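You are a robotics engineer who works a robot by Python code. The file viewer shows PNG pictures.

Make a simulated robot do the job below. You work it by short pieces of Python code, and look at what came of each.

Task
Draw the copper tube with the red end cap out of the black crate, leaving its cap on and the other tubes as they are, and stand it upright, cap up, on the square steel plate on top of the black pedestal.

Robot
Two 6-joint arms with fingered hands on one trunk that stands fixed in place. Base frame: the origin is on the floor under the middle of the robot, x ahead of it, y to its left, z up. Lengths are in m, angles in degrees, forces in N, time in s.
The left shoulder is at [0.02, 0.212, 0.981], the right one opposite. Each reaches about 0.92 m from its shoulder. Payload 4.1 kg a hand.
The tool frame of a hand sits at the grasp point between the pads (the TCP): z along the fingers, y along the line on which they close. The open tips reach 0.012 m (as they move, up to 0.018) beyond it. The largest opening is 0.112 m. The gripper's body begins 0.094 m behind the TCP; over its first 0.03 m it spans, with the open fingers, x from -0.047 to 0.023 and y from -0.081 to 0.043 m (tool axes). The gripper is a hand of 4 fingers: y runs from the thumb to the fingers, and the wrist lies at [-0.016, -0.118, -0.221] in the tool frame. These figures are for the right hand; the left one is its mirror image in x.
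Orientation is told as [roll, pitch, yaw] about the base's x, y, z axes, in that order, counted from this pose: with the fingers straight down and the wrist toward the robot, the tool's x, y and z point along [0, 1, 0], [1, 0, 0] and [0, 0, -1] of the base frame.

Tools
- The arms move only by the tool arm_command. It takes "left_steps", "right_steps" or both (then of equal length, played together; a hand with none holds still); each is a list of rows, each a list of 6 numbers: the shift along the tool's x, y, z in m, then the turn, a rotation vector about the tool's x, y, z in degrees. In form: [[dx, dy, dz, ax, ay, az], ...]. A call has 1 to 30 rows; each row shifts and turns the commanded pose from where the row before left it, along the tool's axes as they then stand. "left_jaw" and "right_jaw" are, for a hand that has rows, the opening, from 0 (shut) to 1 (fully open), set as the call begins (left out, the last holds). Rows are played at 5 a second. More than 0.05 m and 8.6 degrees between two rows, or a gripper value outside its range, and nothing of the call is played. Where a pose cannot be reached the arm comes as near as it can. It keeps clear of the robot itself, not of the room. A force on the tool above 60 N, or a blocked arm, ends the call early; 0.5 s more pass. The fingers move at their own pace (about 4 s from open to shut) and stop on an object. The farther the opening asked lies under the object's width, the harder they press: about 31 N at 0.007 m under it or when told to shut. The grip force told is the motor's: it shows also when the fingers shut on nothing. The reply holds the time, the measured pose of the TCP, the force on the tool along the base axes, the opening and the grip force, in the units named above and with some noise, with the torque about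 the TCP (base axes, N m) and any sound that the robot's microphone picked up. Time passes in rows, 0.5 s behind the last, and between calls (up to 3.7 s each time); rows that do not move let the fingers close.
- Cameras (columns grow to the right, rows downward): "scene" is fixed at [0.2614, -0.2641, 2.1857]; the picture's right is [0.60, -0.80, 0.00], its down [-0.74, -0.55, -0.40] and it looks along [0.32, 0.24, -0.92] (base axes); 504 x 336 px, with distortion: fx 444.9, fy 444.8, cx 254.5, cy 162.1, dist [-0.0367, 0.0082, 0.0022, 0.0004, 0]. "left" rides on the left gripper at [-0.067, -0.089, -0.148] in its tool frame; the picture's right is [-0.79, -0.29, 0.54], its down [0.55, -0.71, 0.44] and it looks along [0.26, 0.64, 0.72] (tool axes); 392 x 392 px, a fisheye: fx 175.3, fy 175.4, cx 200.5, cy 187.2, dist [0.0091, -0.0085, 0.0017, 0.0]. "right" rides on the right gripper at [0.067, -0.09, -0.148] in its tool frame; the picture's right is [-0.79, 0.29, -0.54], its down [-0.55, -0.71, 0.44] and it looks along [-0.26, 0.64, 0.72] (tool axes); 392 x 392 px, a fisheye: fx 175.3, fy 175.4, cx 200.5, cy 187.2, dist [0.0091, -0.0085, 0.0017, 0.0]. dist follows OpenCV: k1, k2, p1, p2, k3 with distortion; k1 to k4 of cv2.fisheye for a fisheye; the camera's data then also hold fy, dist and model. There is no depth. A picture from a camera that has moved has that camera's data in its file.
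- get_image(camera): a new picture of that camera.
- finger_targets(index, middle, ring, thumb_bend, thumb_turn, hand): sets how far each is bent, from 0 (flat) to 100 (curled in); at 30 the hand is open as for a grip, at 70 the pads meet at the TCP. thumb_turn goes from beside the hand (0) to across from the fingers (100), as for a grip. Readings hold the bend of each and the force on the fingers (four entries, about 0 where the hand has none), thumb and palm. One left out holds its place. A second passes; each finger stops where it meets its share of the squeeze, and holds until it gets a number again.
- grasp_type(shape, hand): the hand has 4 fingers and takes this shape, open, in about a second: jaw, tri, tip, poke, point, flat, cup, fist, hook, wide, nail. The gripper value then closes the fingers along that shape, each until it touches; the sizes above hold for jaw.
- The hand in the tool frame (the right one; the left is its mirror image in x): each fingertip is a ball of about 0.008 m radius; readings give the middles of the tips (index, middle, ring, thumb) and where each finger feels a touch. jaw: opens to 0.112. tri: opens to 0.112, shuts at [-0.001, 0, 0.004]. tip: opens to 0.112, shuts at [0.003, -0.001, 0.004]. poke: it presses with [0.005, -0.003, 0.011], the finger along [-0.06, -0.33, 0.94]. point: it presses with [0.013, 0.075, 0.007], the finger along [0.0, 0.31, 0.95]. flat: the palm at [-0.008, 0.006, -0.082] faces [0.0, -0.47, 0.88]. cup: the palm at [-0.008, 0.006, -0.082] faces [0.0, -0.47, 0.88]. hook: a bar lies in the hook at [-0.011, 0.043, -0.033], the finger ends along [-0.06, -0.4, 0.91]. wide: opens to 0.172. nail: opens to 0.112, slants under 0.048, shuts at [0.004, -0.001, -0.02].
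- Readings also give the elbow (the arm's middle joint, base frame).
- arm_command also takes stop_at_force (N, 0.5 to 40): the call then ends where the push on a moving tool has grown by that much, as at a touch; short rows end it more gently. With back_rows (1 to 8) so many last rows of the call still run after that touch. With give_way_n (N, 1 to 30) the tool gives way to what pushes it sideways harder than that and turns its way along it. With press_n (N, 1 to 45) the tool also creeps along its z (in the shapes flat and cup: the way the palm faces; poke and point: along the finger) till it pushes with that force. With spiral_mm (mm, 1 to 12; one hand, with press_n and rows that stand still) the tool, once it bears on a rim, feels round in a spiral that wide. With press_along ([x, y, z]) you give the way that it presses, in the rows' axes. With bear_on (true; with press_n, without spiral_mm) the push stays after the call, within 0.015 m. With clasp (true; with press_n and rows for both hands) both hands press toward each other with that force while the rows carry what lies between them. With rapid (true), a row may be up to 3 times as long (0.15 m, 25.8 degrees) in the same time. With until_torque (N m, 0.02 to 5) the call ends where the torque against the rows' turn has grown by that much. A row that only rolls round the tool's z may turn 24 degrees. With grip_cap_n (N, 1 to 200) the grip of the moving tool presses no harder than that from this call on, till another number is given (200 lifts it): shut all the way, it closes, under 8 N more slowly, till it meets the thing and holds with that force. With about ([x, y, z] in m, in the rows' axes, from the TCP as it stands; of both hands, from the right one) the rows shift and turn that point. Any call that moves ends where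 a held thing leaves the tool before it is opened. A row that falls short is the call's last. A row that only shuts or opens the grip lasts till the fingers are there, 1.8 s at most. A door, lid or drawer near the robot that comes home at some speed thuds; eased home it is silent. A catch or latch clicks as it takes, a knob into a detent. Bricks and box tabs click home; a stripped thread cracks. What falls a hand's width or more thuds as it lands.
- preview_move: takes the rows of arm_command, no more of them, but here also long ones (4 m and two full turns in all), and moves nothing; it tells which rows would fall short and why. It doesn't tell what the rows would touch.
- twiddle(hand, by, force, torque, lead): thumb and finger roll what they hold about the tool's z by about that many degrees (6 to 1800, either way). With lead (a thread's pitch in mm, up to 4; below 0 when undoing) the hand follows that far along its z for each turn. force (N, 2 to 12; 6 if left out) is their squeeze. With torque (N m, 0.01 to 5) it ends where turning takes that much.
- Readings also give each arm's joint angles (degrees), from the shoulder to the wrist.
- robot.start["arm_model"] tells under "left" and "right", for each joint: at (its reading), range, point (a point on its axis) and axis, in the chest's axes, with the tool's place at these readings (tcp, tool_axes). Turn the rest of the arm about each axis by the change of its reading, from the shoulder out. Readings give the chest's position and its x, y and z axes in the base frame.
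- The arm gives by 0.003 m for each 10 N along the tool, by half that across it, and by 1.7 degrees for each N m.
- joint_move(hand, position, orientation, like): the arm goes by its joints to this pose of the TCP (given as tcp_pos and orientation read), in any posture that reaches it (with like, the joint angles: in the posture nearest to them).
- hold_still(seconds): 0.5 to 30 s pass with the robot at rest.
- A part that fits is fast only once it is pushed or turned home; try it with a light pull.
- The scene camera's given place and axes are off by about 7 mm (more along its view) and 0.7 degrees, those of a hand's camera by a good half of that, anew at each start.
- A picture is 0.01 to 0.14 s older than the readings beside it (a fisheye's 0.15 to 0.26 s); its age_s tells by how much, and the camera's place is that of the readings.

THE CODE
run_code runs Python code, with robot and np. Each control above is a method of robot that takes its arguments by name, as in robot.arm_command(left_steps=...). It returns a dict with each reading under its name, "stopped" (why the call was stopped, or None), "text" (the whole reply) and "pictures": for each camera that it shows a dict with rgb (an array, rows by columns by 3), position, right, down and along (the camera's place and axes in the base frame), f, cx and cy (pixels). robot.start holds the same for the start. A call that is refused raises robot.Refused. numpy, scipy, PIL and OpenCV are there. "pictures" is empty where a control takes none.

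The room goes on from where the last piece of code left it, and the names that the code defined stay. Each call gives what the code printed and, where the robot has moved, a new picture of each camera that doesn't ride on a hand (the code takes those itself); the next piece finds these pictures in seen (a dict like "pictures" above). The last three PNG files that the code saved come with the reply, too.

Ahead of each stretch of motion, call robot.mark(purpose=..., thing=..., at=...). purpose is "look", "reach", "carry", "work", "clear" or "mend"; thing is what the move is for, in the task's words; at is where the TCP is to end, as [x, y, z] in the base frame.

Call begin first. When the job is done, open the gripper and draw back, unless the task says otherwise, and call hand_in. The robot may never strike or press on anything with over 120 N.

Request:
begin()

```text
The code runs in /workdir/runs/start0.
clock: 0.0
left_tcp_pos: [0.4045, 0.2283, 1.1968]
left_orientation: [0.0, 0.0, 1.7]
left_force: [0.5, -0.3, 0.0]
left_moment: [0.02, -0.01, -0.04]
left_finger_gap: 0.1115
left_grasp_force: 0.1
left_shape: jaw
left_bend: [30.0, 30.0, 30.0, 30.0, 97.0]
left_finger forces: [0.1, 0.0, 0.0, 0.0, 0.1, 0.1]
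left_fingertips: [[-0.0118, 0.0628, 0.0038], [0.011, 0.064, 0.0037], [0.0343, 0.064, 0.0002], [0.0001, -0.064, 0.002]]
left_joint angles: [-34.3, -5.5, 0.0, 101.4, -39.4, 65.9, 39.9]
left_elbow: [0.0184, 0.3398, 1.3345]
right_tcp_pos: [0.4446, -0.1284, 1.1912]
right_orientation: [0.1, 0.0, 1.6]
right_force: [-0.4, -0.1, -0.3]
right_moment: [-0.02, -0.04, -0.01]
right_finger_gap: 0.1117
right_grasp_force: 0.0
right_shape: jaw
right_bend: [30.0, 30.0, 30.0, 30.0, 97.0]
right_finger forces: [0.1, 0.1, 0.0, 0.1, 0.1, 0.0]
right_fingertips: [[0.0121, 0.0628, 0.0036], [-0.0108, 0.0641, 0.0039], [-0.0335, 0.0636, -0.0004], [0.0007, -0.0639, 0.002]]
right_joint angles: [-41.3, 6.5, 0.0, 95.4, -40.8, 64.4, 46.5]
right_elbow: [0.079, -0.2884, 1.3432]
chest position: [0.0003, 0.0002, 0.9806]
chest axes: [[1.0, 0.0, 0.0], [0.0, 1.0, 0.0], [0.0, 0.0, 1.0]]
at 0 s; pictures: scene
```

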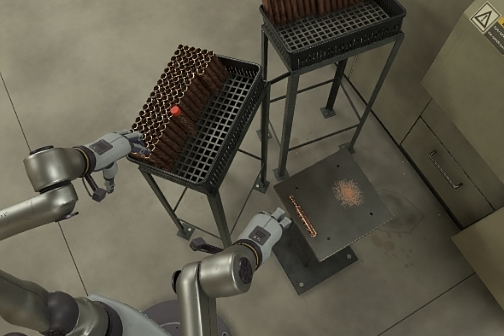

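```python
from PIL import Image
import cv2
print(robot.start.keys())
print(robot.start['arm_model'])
p=robot.start['pictures']['scene']
print({k:v for k,v in p.items() if k!='rgb'})
Image.fromarray(p['rgb']).resize((1512,1008),Image.LANCZOS).save('scene.png')
P0={}
for c in ['left','right']:
    r=robot.get_image(camera=c)
    q=r['pictures'][c];P0[c]=q
    print({k:v for k,v in q.items() if k!='rgb'})
    Image.fromarray(q['rgb']).resize((1176,1176),Image.LANCZOS).save(c+'.png')
P0['scene']=p
```

```text
dict_keys(['stopped', 'text', 'clock', 'left_tcp_pos', 'left_orientation', 'left_force', 'left_moment', 'left_finger_gap', 'left_grasp_force', 'left_shape', 'left_bend', 'left_finger forces', 'left_fingertips', 'left_joint angles', 'left_elbow', 'right_tcp_pos', 'right_orientation', 'right_force', 'right_moment', 'right_finger_gap', 'right_grasp_force', 'right_shape', 'right_bend', 'right_finger forces', 'right_fingertips', 'right_joint angles', 'right_elbow', 'chest position', 'chest axes', 'pictures', 'arm_model'])
{'left': {'at': [-34.28, -5.52, 0.0, 101.4, -39.36, 65.94, 39.93], 'range': [[-129.0, 129.0], [-84.0, 118.0], [0.0, 0.0], [2.0, 147.0], [-164.0, 164.0], [-115.0, 115.0], [-172.0, 172.0]], 'point': [[0.02, 0.1566, -0.1514], [0.02, 0.2119, 0.0], [0.0111, 0.2557, 0.1023], [0.0203, 0.34, 0.3514], [0.0972, 0.3, 0.3947], [0.2848, 0.2417, 0.4371], [0.3269, 0.243, 0.3812]], 'axis': [[0.0, 0.3429, 0.9394], [0.5632, 0.7762, -0.2833], [0.0, 0.0, 0.0], [0.5632, 0.7762, -0.2833], [-0.822, 0.5614, -0.0958], [0.4892, 0.7821, 0.386], [-0.6014, -0.0181, 0.7987]], 'slides': [False, False, False, False, False, False, False], 'tcp': [0.4034, 0.2287, 0.2157], 'tool_axes': [[-0.0303, 0.9995, -0.0002], [0.9996, 0.0303, -0.0001], [-0.0001, -0.0002, -1.0]]}, 'right': {'at': [-41.31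, 6.46, 0.0, 95.39, -40.84, 64.42, 46.53], 'range': [[-129.0, 129.0], [-84.0, 118.0], [0.0, 0.0], [2.0, 147.0], [-164.0, 164.0], [-115.0, 115.0], [-172.0, 172.0]], 'point': [[0.02, -0.1566, -0.1514], [0.02, -0.2119, 0.0], [0.0294, -0.2422, 0.1071], [0.0786, -0.289, 0.3612], [0.1502, -0.2357, 0.3989], [0.3282, -0.1483, 0.4317], [0.3703, -0.147, 0.3758]], 'axis': [[0.0, 0.3429, -0.9394], [-0.6601, 0.7056, 0.2576], [0.0, 0.0, 0.0], [-0.6601, 0.7056, 0.2576], [0.7351, 0.6773, 0.0286], [-0.6003, 0.67, -0.4368], [0.6016, 0.0184, -0.7986]], 'slides': [False, False, False, False, False, False, False], 'tcp': [0.4458, -0.1282, 0.2103], 'tool_axes': [[-0.0305, 0.9995, 0.0001], [0.9996, 0.0305, 0.0], [0.0, 0.0001, -1.0]]}}
{'position': array([ 0.2614, -0.2641,  2.1857]), 'right': array([ 0.5952, -0.8036,  0.    ]), 'down': array([-0.7381, -0.5468, -0.3952]), 'along': array([ 0.3176,  0.2352, -0.9186]), 'f': 444.9, 'cx': 254.5, 'cy': 162.1, 'fy': 444.8, 'dist': array([-0.0367,  0.0082,  0.0022,  0.0004,  0.    ]), 'model': 'radial', 'age_s': 0.101}
{'position': array([0.3157, 0.1596, 1.3449]), 'right': array([-0.2628, -0.8006, -0.5385]), 'down': array([-0.727 ,  0.5313, -0.4351]), 'along': array([ 0.6344,  0.2772, -0.7215]), 'f': 175.3, 'cx': 200.5, 'cy': 187.2, 'fy': 175.4, 'dist': array([ 0.0091, -0.0085,  0.0017,  0.    ]), 'model': 'fisheye', 'age_s': 0.2}
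{'position': array([ 0.3527, -0.0649,  1.3401]), 'right': array([ 0.3101, -0.7834,  0.5386]), 'down': array([-0.6936, -0.5739, -0.4355]), 'along': array([ 0.6503, -0.2385, -0.7213]), 'f': 175.3, 'cx': 200.5, 'cy': 187.2, 'fy': 175.4, 'dist': array([ 0.0091, -0.0085,  0.0017,  0.    ]), 'model': 'fisheye', 'age_s': 0.248}
at 0 s; pictures: scene.png, left.png, right.png
```

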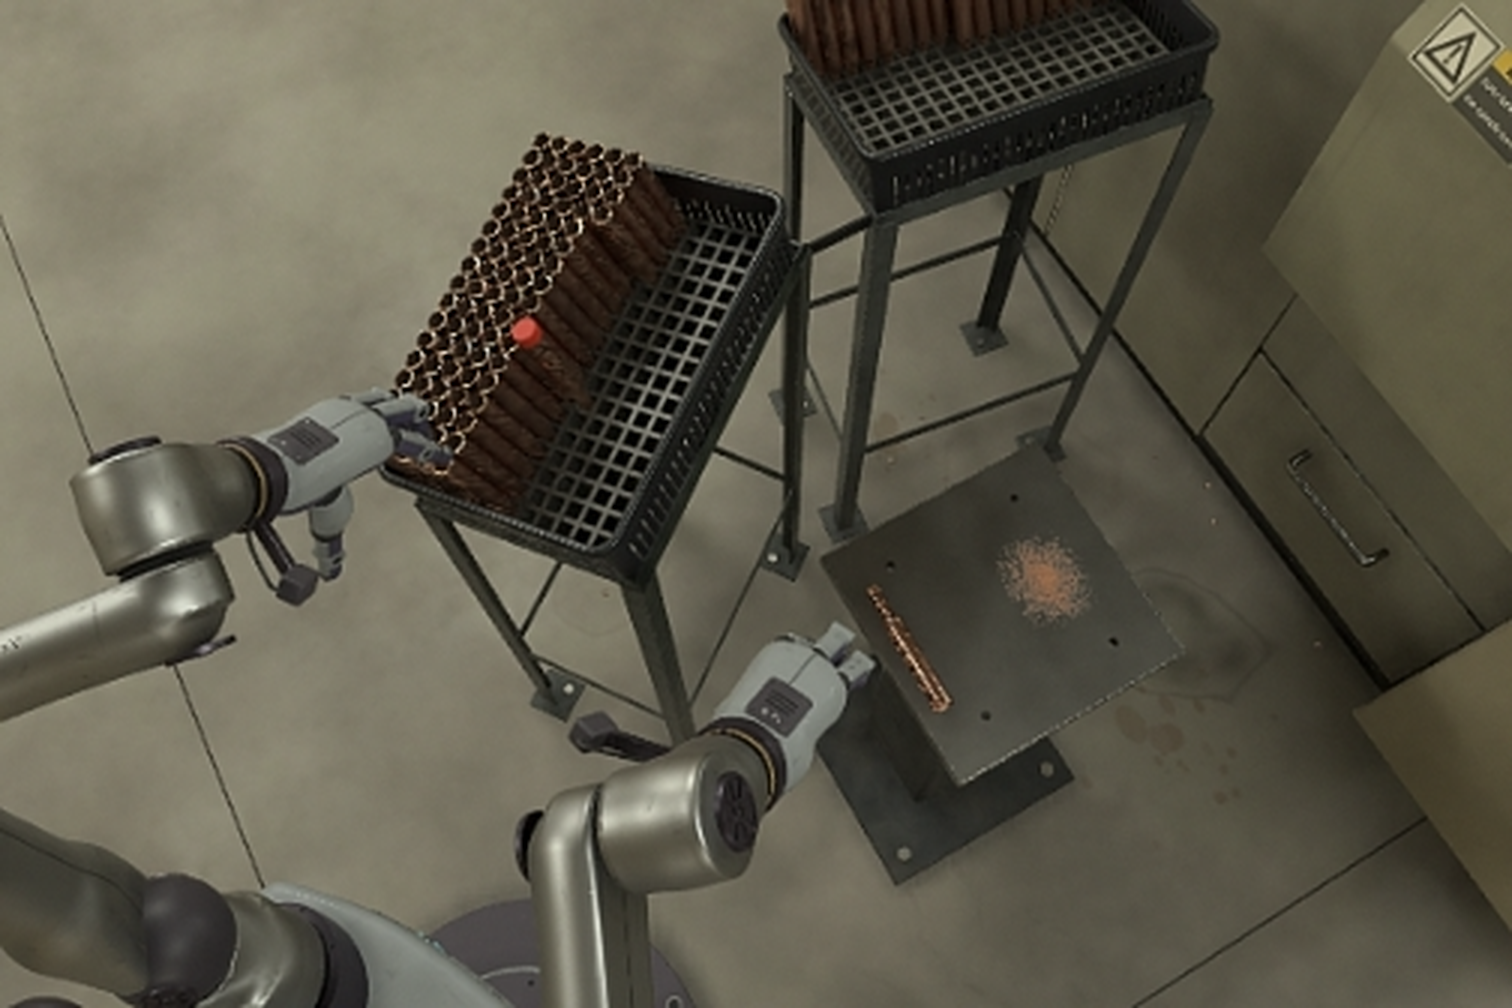

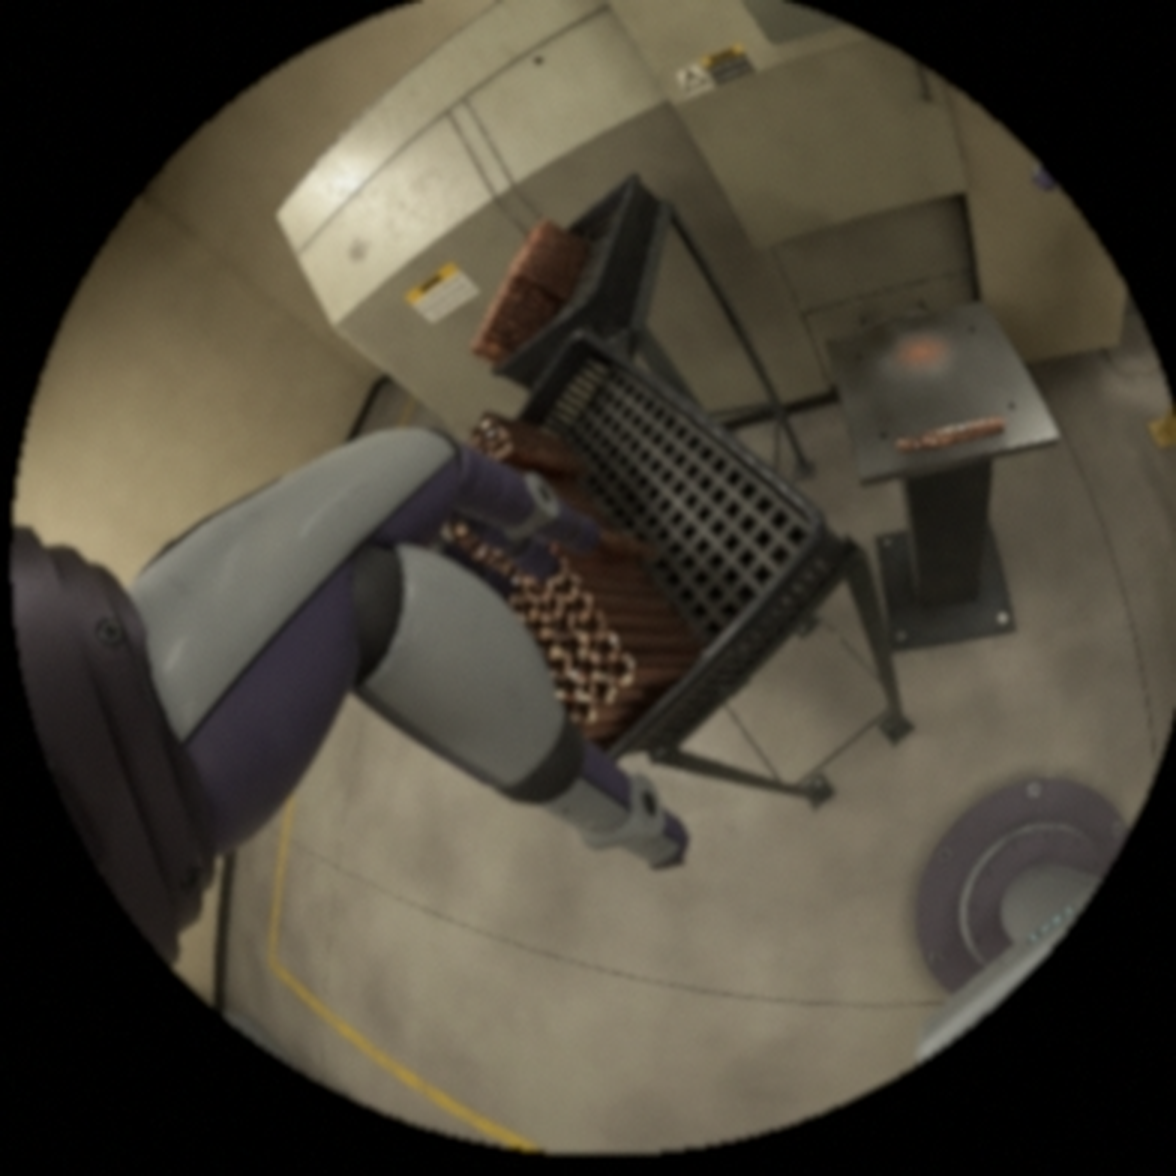

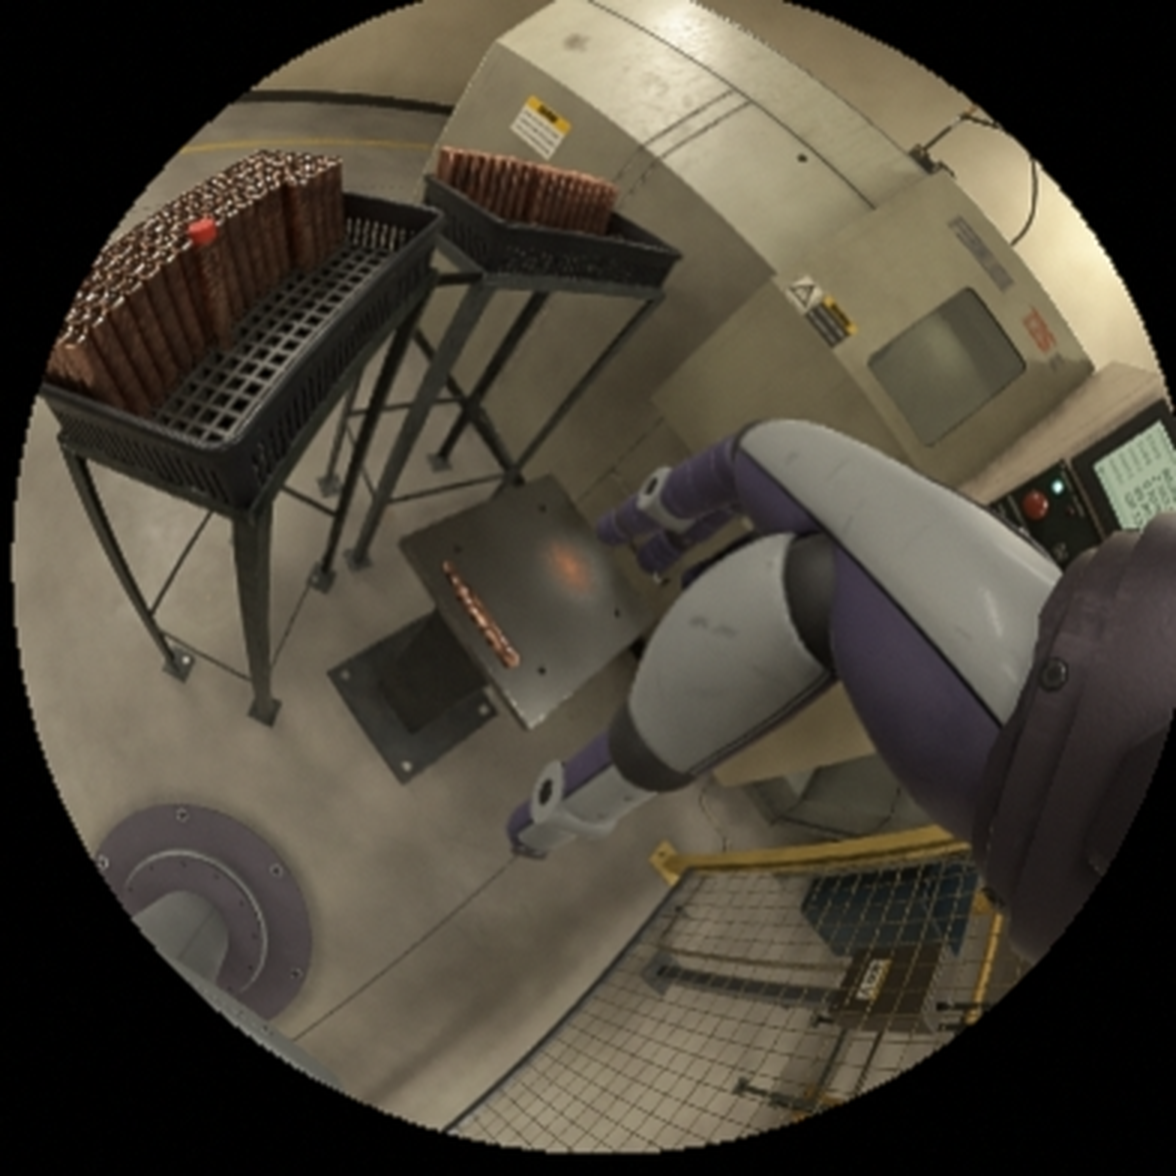

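```python
def avg(cam,n=6):
    ims=[]
    for i in range(n):
        q=robot.get_image(camera=cam)['pictures'][cam]; ims.append(q['rgb'].astype(float))
    q=dict(q); q['rgb']=np.clip(np.mean(ims,0),0,255).astype(np.uint8); return q
def Kof(p): return np.array([[p['f'],0,p['cx']],[0,p['fy'],p['cy']],[0,0,1.]])
def Rof(p): return np.array([p['right'],p['down'],p['along']]).T
def ray(p,u,v):
    pt=np.array([[[u,v]]],float)
    if p['model']=='fisheye':
        x=(u-p['cx'])/p['f'];y=(v-p['cy'])/p['fy'];td=np.hypot(x,y);t=td;k=p['dist']
        for i in range(20): t=td/(1+k[0]*t**2+k[1]*t**4+k[2]*t**6+k[3]*t**8)
        d=np.array([np.sin(t)*x/td,np.sin(t)*y/td,np.cos(t)])
    else:
        n=cv2.undistortPoints(pt,Kof(p),np.array(p['dist'],float))[0,0]; d=np.array([n[0],n[1],1])
    d=Rof(p)@d; return np.array(p['position']),d/np.linalg.norm(d)
def proj(p,X):
    X=np.atleast_2d(np.array(X,float)); c=(X-p['position'])@Rof(p)
    if p['model']=='fisheye':
        r=np.hypot(c[:,0],c[:,1]);t=np.arctan2(r,c[:,2]);k=p['dist']
        td=t*(1+k[0]*t**2+k[1]*t**4+k[2]*t**6+k[3]*t**8)
        return np.c_[p['cx']+p['f']*td*c[:,0]/r,p['cy']+p['fy']*td*c[:,1]/r]
    return cv2.projectPoints(c,np.zeros(3),np.zeros(3),Kof(p),np.array(p['dist'],float))[0][:,0]
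def tri(*obs):
    A=np.zeros((3,3));b=np.zeros(3);rs=[]
    for p,u,v in obs:
        o,d=ray(p,u,v);M=np.eye(3)-np.outer(d,d);A+=M;b+=M@o;rs.append((o,M))
    X=np.linalg.solve(A,b); return X,[round(float(np.linalg.norm(M@(X-o))),4) for o,M in rs]
def onz(p,u,v,z):
    o,d=ray(p,u,v); return o+d*(z-o[2])/d[2]
from PIL import ImageDraw
def crop(p,box,name,s=10,gamma=0.7,pts=None,lines=None,grid=True):
    a=p['rgb']; x0,y0,x1,y1=box
    a=(255*(a[y0:y1,x0:x1]/255.)**gamma).astype(np.uint8)
    im=Image.fromarray(a).resize(((x1-x0)*s,(y1-y0)*s),Image.BICUBIC); d=ImageDraw.Draw(im)
    T=lambda u,v:((u-x0+.5)*s,(v-y0+.5)*s)
    if grid:
        for x in range((x0+9)//10*10,x1,10):
            X=T(x,0)[0]; d.line([X,0,X,10],fill='yellow'); d.text((X+2,10),str(x),fill='yellow')
        for y in range((y0+9)//10*10,y1,10):
            Y=T(0,y)[1]; d.line([0,Y,10,Y],fill='yellow'); d.text((12,Y-4),str(y),fill='yellow')
    if pts is not None:
        for u,v in pts:
            X,Y=T(u,v); d.ellipse([X-2,Y-2,X+2,Y+2],fill='cyan')
    if lines is not None:
        for L in lines: d.line([T(u,v) for u,v in L],fill='lime',width=1)
    im.save(name)
S0=avg('scene');R0=avg('right');L0=avg('left')
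crop(S0,(120,35,275,200),'a.png',7)
crop(R0,(10,40,160,180),'b.png',8)
crop(L0,(140,100,300,270),'c.png',7)
print(robot.get_image(camera='scene')['text'])
```

```text
taken
at 0 s; pictures: a.png, b.png, c.png
```

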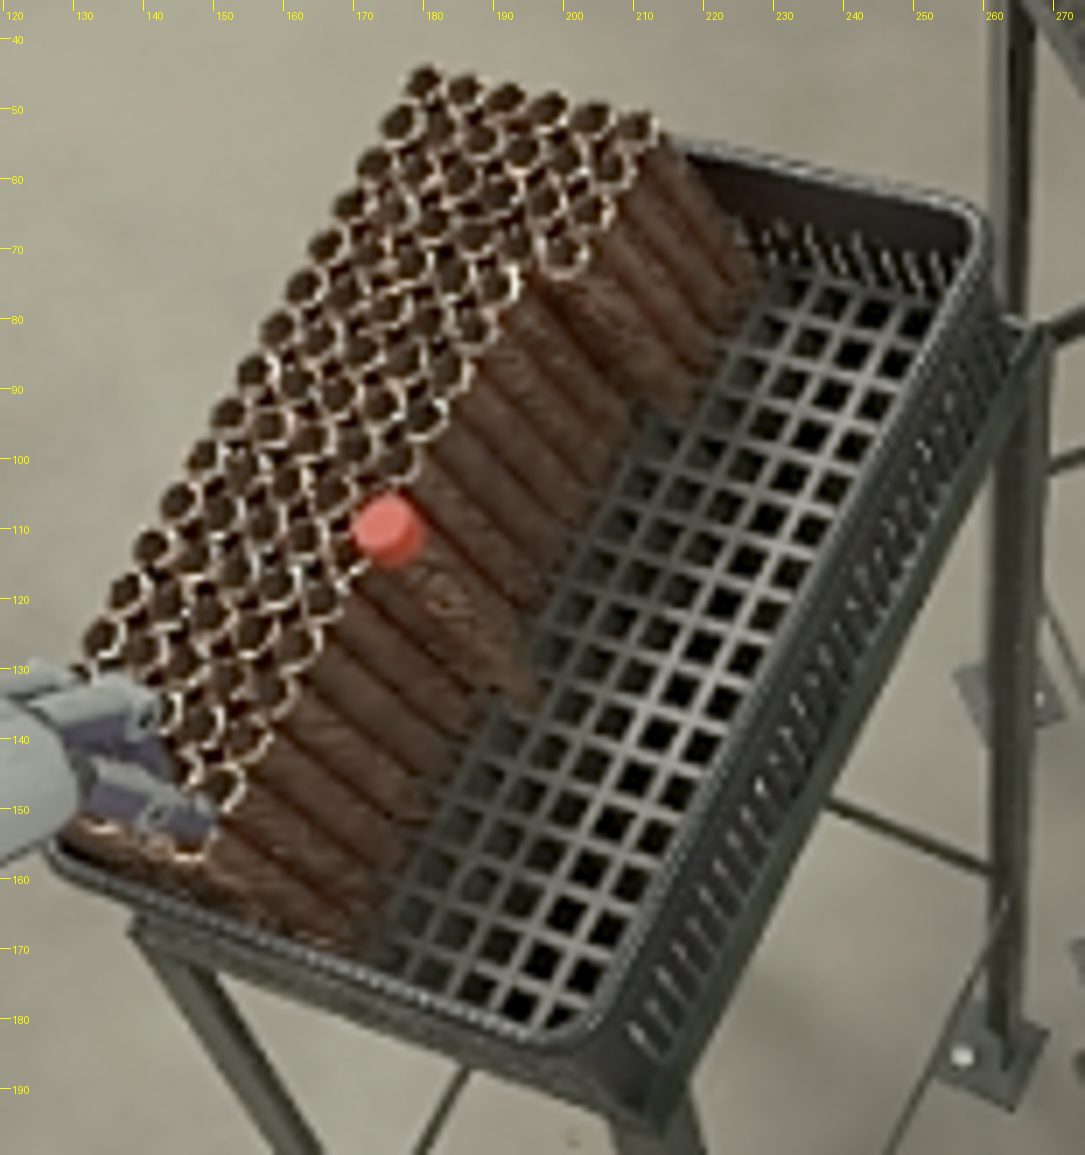

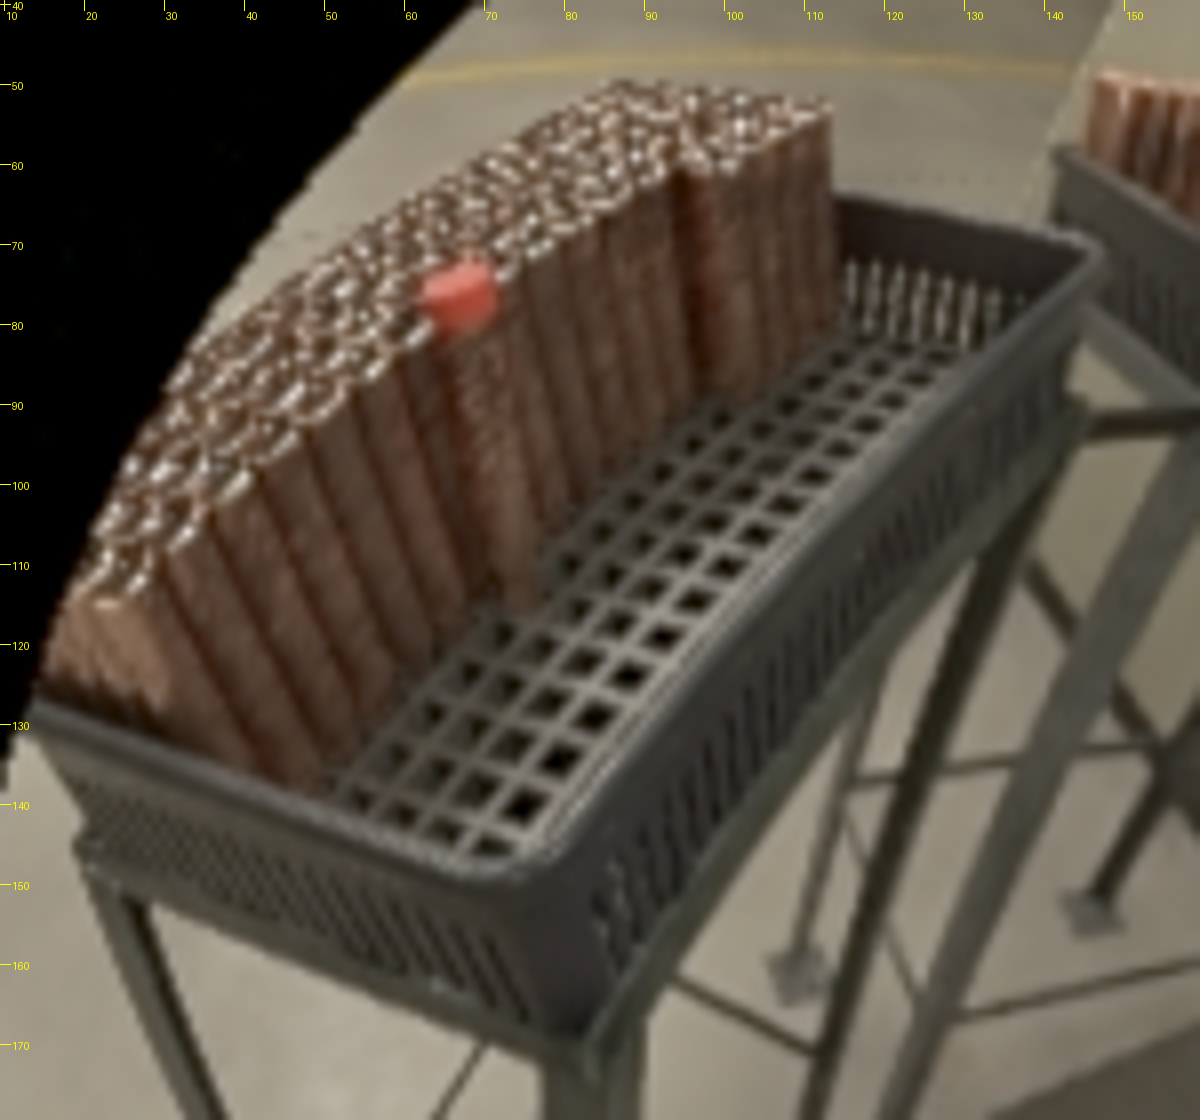

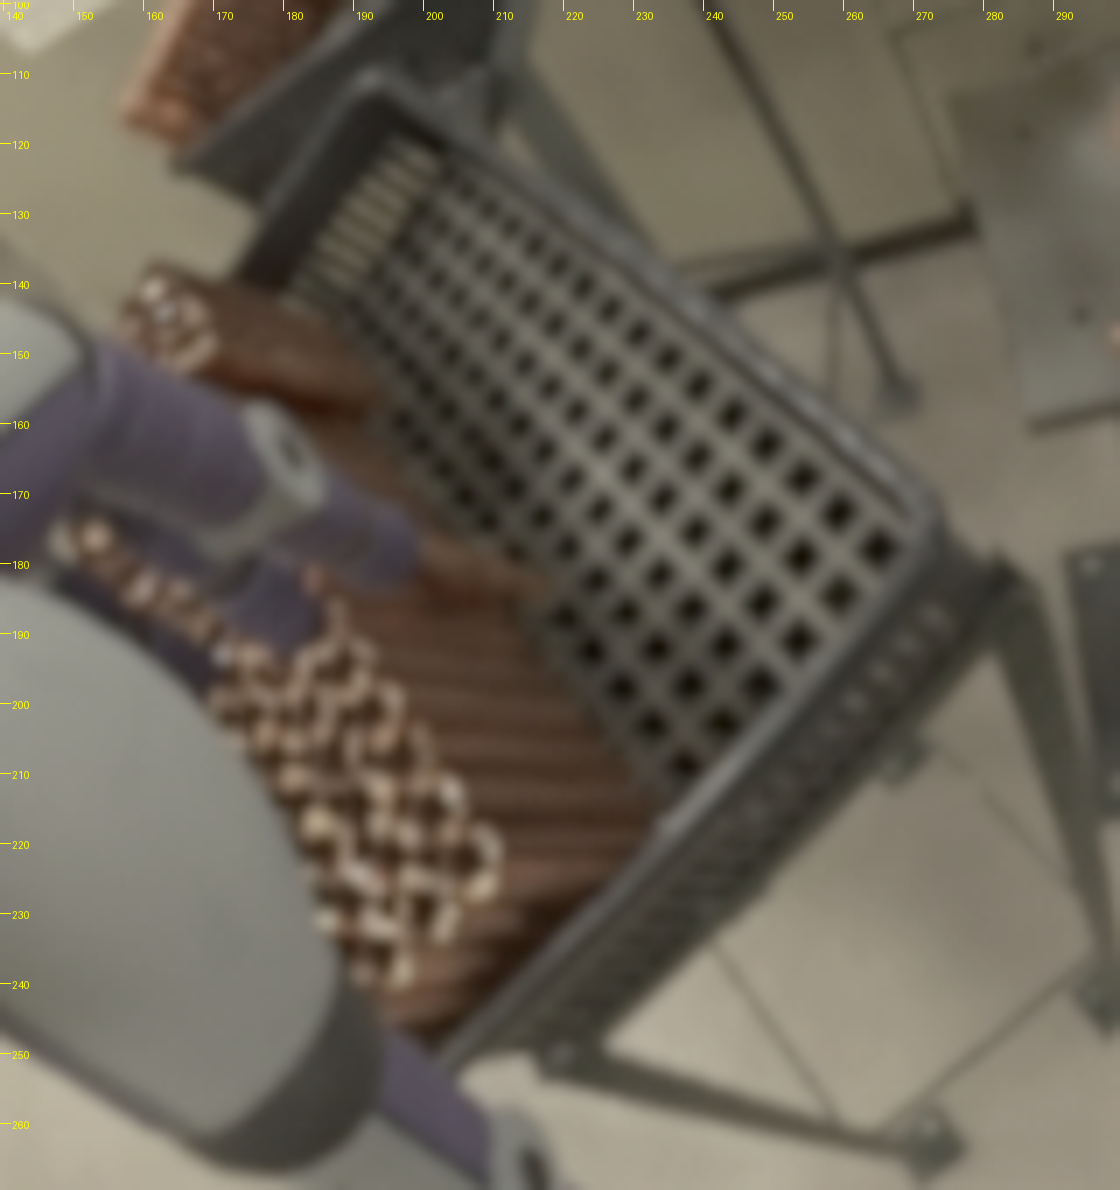

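```python
crop(S0,(265,140,405,300),'a.png',7)
crop(R0,(100,150,230,270),'b.png',8)
crop(L0,(265,90,365,225),'c.png',8)
```

```text
at 0 s; pictures: a.png, b.png, c.png
```

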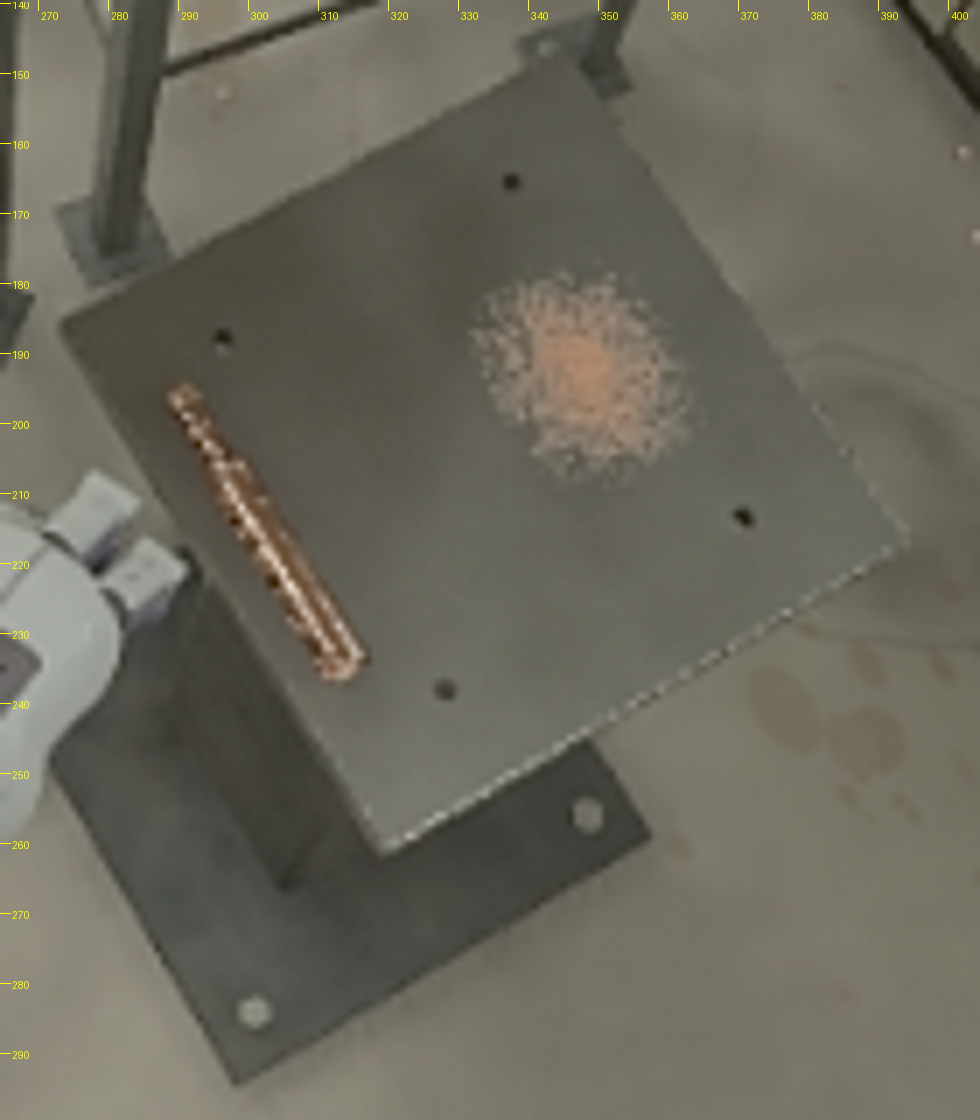

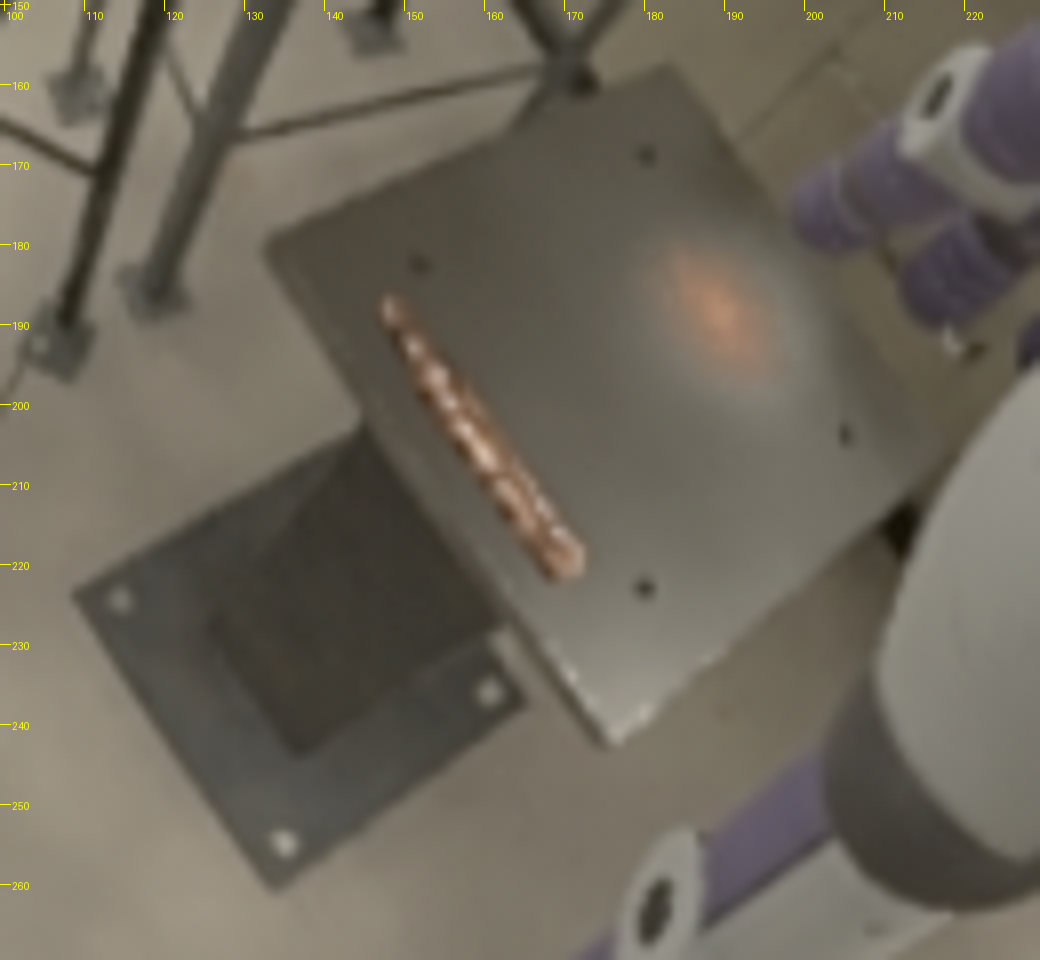

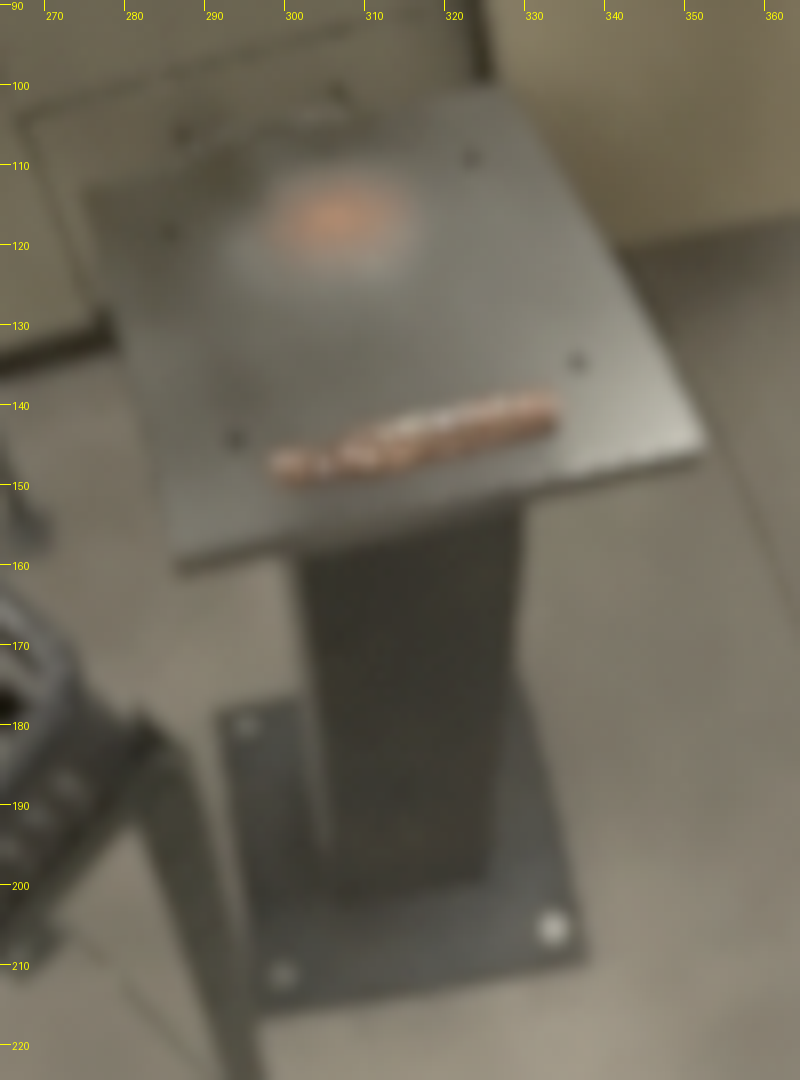

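```python
crop(S0,(155,92,210,147),'d.png',20,0.6)
crop(R0,(45,65,100,125),'e.png',18,0.6)
```

```text
at 0 s; pictures: d.png, e.png
```

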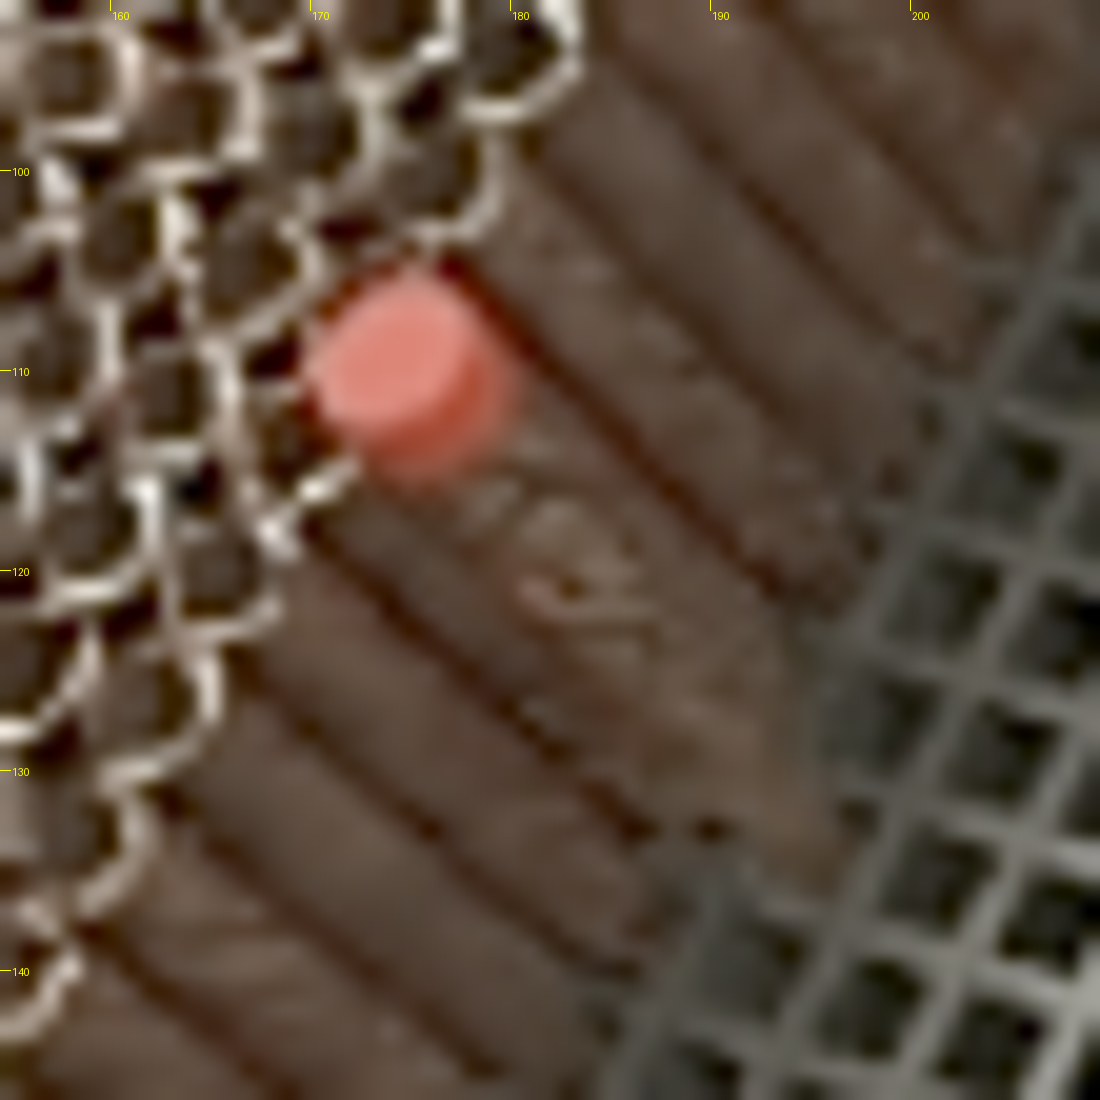

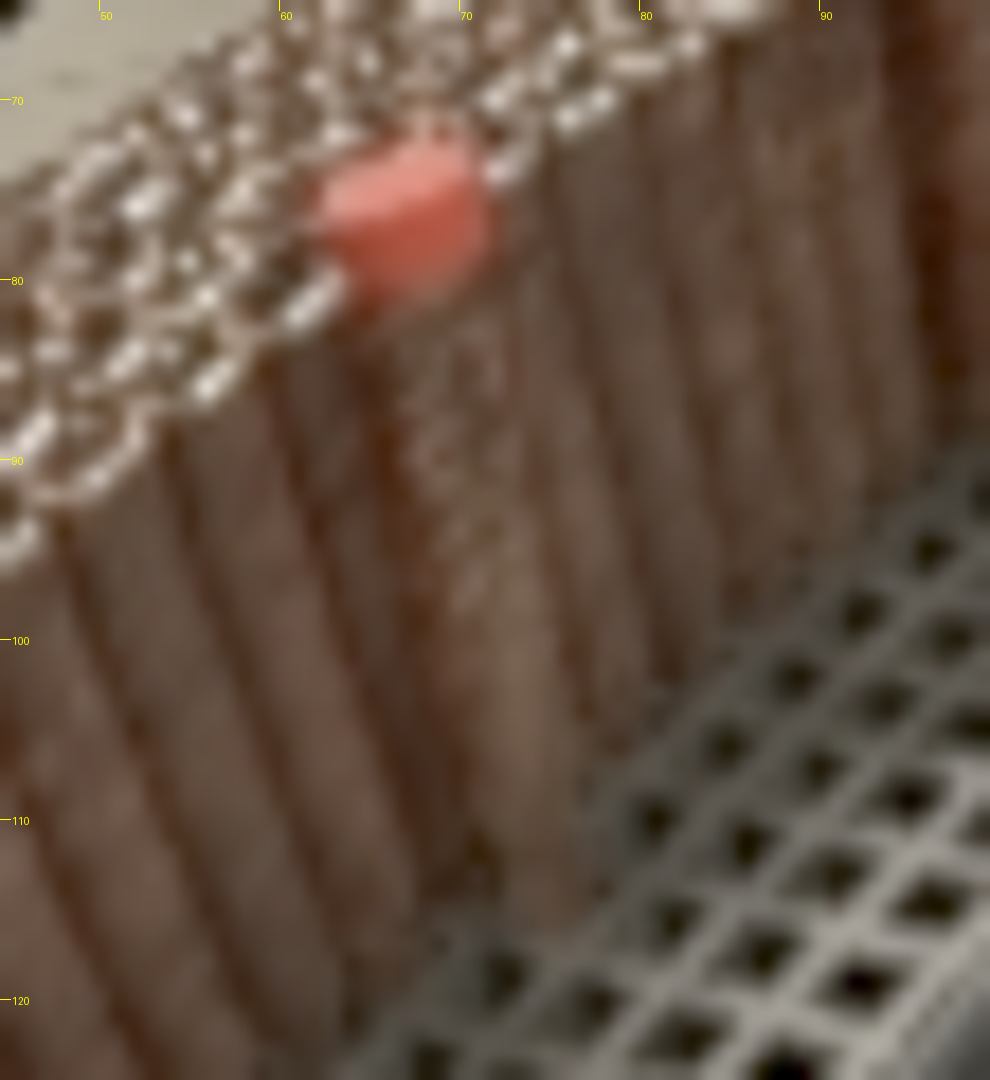

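```python
from scipy.optimize import least_squares
from scipy.spatial.transform import Rotation as Rot
np.set_printoptions(precision=4,suppress=True)
cams={'S':S0,'R':R0,'L':L0}
obs={'A':{'S':(337.5,165.5),'R':(180.25,168.9),'L':(285.6,118.4)},
'B':{'S':(296.2,187.6),'R':(152,182.5),'L':(294,144.5)},
'C':{'S':(370.6,213.4),'R':(205.1,203.75),'L':(323.4,109.25)},
'D':{'S':(328.1,238.1),'R':(180,223),'L':(336.6,134.75)},
'nl':{'S':(273.1,185.5),'R':(132.6,179.9),'L':(286.4,159.5)},
'nr':{'S':(319.5,261.1),'R':(176.4,242.4),'L':(353,145)},
'b_fr':{'S':(348.5,255.9),'R':(160.75,236)},
'b_nr':{'S':(300.8,284.1),'R':(135,254.9),'L':(333.6,205.5)},
'b_nl':{'R':(114.6,224.5),'L':(299.9,211.25)},
'b_leg':{'S':(256.9,185.4),'R':(104.5,192.5)},
'cap':{'S':(174.1,109.2),'R':(66.6,74.8)},
'tfar':{'S':(210.2,52.6),'R':(110.7,53.3)},
}
def adj(p,x):
    q=dict(p);R=Rot.from_rotvec(x[3:]).as_matrix()@Rof(p)
    q['position']=p['position']+x[:3];q['right'],q['down'],q['along']=R.T;return q
for k,o in obs.items(): print(k,*tri(*[(cams[c],*uv) for c,uv in o.items()]))
names=list(obs);cn=list(cams)
sig={'S':(0.005,0.007),'R':(0.003,0.005),'L':(0.003,0.005)}
def res(x):
    cs={c:adj(cams[c],x[6*i:6*i+6]) for i,c in enumerate(cn)};r=[]
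    for i,c in enumerate(cn): r+=list(x[6*i:6*i+3]/sig[c][0])+list(x[6*i+3:6*i+6]/sig[c][1])
    for j,k in enumerate(names):
        X=x[18+3*j:21+3*j]
        for c,uv in obs[k].items(): r+=list((proj(cs[c],X)[0]-uv)/(0.35 if k not in('tfar','nl','nr') else 0.8))
    return np.array(r)
x0=np.r_[np.zeros(18),np.concatenate([tri(*[(cams[c],*uv) for c,uv in obs[k].items()])[0] for k in names])]
s=least_squares(res,x0);print(s.cost,s.x[:18].reshape(3,6))
PT={k:s.x[18+3*j:21+3*j] for j,k in enumerate(names)}
for k in PT: print(k,PT[k])
Sa,Ra,La=[adj(cams[c],s.x[6*i:6*i+6]) for i,c in enumerate(cn)]
print('bottom',tri((Sa,193.8,133.0),(Ra,75,114.5),(La,214.5,182.5)))
print('rim near',tri((Sa,201,182.3),(Ra,74,148.5),(La,272.5,174)))
print('rim far',tri((Sa,258.5,65),(Ra,146,71),(La,193,111)))
```

```text
A [ 0.9228 -0.1391  0.7326] [0.0059, 0.0041, 0.0055]
B [ 0.7658 -0.068   0.7331] [0.0065, 0.0042, 0.0057]
C [ 0.8387 -0.3236  0.7325] [0.0073, 0.0048, 0.0067]
D [ 0.6817 -0.2521  0.7331] [0.0066, 0.0048, 0.0054]
nl [0.726  0.0025 0.728 ] [0.0064, 0.0055, 0.0049]
nr [ 0.5994 -0.2708  0.7344] [0.0082, 0.004, 0.0069]
b_fr [ 0.9047 -0.3811 -0.0767] [0.0071, 0.0071]
b_nr [ 0.6206 -0.2588  0.0252] [0.0131, 0.0091, 0.0097]
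b_nl [ 0.7072 -0.0085  0.0965] [0.0017, 0.0017]
b_leg [ 0.9548  0.2344 -0.1219] [0.0016, 0.0016]
cap [0.6451 0.3116 1.0617] [0.0006, 0.0006]
tfar [0.8663 0.3529 1.06  ] [0.0013, 0.0013]
3.966351262253602 [[ 0.0019 -0.0009 -0.0004  0.0018  0.0071 -0.0052]
 [-0.0012 -0.0002  0.0012 -0.0046 -0.0023  0.0012]
 [ 0.0005  0.0006 -0.0011  0.0035 -0.0027  0.0014]]
A [ 0.917  -0.1386  0.737 ]
B [ 0.7625 -0.0677  0.7354]
C [ 0.8346 -0.3223  0.7352]
D [ 0.6793 -0.2516  0.7339]
nl [0.7234 0.0026 0.7295]
nr [ 0.598  -0.2706  0.7335]
b_fr [ 0.8741 -0.374  -0.0034]
b_nr [ 0.6207 -0.26    0.0145]
b_nl [ 0.7289 -0.0112  0.035 ]
b_leg [0.9019 0.2028 0.0122]
cap [0.641  0.3078 1.0643]
tfar [0.8592 0.3472 1.0639]
bottom (array([0.6572, 0.2681, 0.9344]), [0.0016, 0.0033, 0.0044])
rim near (array([0.5227, 0.1203, 1.0141]), [0.0009, 0.001, 0.0014])
rim far (array([0.9188, 0.2058, 1.0442]), [0.0029, 0.0001, 0.0029])
at 0 s; pictures: none, as the robot has not moved
```

```python
c7=lambda X,Y:(120+X/7-.5,35+Y/7-.5)
c8=lambda X,Y:(10+X/8-.5,40+Y/8-.5)
back=[(425,80),(399,122),(374,164),(349,204),(325,245),(302,286),(277,328),(254,371),(229,414),(203,457),(178,502),(150,547),(125,592),(100,637)]
col=[(464,88),(506,98),(549,107),(592,118),(636,127)]
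r5=[(613,168),(590,210),(563,253)]
lat=[(0,i,c7(*p)) for i,p in enumerate(back)]+[(j+1,0,c7(*p)) for j,p in enumerate(col)]+[(5,i+1,c7(*p)) for i,p in enumerate(r5)]
r4={4:(497,283),5:(472,326),6:(448,371),7:(424,414),8:(396,459),11:(320,597),12:(296,643),13:(272,690),14:(247,737),15:(219,788)}
lat+=[(4,i,c7(*p)) for i,p in r4.items()]
for tilt in [15,18]:
  n=np.array([-np.sin(np.radians(12))*np.sin(np.radians(tilt)),np.cos(np.radians(12))*np.sin(np.radians(tilt)),np.cos(np.radians(tilt))])
  e=np.array([np.cos(np.radians(12)),np.sin(np.radians(12)),0]);b=np.cross(n,e)
  out=[]
  for j,i,uv in lat:
    o,d=ray(Sa,*uv);X=o+d*((PT['cap']-0.002*n-o)@n)/(d@n)-PT['cap'];out.append((j,i,round(X@e*1000,1),round(X@b*1000,1)))
  print([(a,b_,float(c),float(d)) for a,b_,c,d in out])
crop(S0,(115,35,290,215),'a.png',7,0.55)
```

```text
[(0, 0, 225.0, 110.2), (0, 1, 199.6, 109.9), (0, 2, 174.6, 109.1), (0, 3, 151.0, 108.9), (0, 4, 127.3, 108.0), (0, 5, 104.0, 106.6), (0, 6, 80.3, 105.8), (0, 7, 56.6, 103.9), (0, 8, 33.0, 102.9), (0, 9, 9.7, 102.4), (0, 10, -14.2, 100.9), (0, 11, -38.1, 100.8), (0, 12, -61.3, 99.4), (0, 13, -84.2, 97.9), (1, 0, 224.7, 88.2), (2, 0, 223.6, 64.5), (3, 0, 223.1, 40.9), (4, 0, 221.6, 17.1), (5, 0, 221.3, -6.3), (5, 1, 197.6, -7.0), (5, 2, 173.7, -7.9), (5, 3, 149.1, -7.3), (4, 4, 127.1, 14.9), (4, 5, 103.3, 14.5), (4, 6, 78.9, 13.1), (4, 7, 55.8, 12.3), (4, 8, 31.6, 12.7), (4, 11, -39.3, 9.7), (4, 12, -62.2, 8.2), (4, 13, -85.2, 6.4), (4, 14, -107.9, 5.1), (4, 15, -132.4, 4.1)]
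[(0, 0, 229.5, 115.9), (0, 1, 203.9, 115.6), (0, 2, 178.7, 114.7), (0, 3, 155.0, 114.6), (0, 4, 131.1, 113.6), (0, 5, 107.6, 112.1), (0, 6, 83.7, 111.3), (0, 7, 59.8, 109.3), (0, 8, 36.1, 108.2), (0, 9, 12.6, 107.7), (0, 10, -11.4, 106.1), (0, 11, -35.5, 106.0), (0, 12, -58.9, 104.5), (0, 13, -82.0, 103.0), (1, 0, 228.3, 92.7), (2, 0, 226.2, 67.7), (3, 0, 224.8, 42.9), (4, 0, 222.3, 18.0), (5, 0, 221.1, -6.5), (5, 1, 197.3, -7.2), (5, 2, 173.4, -8.2), (5, 3, 148.9, -7.5), (4, 4, 127.6, 15.7), (4, 5, 103.8, 15.3), (4, 6, 79.3, 13.8), (4, 7, 56.2, 12.9), (4, 8, 32.0, 13.4), (4, 11, -39.1, 10.3), (4, 12, -62.0, 8.7), (4, 13, -85.0, 6.8), (4, 14, -107.8, 5.5), (4, 15, -132.3, 4.4)]
at 0 s; pictures: a.png
```

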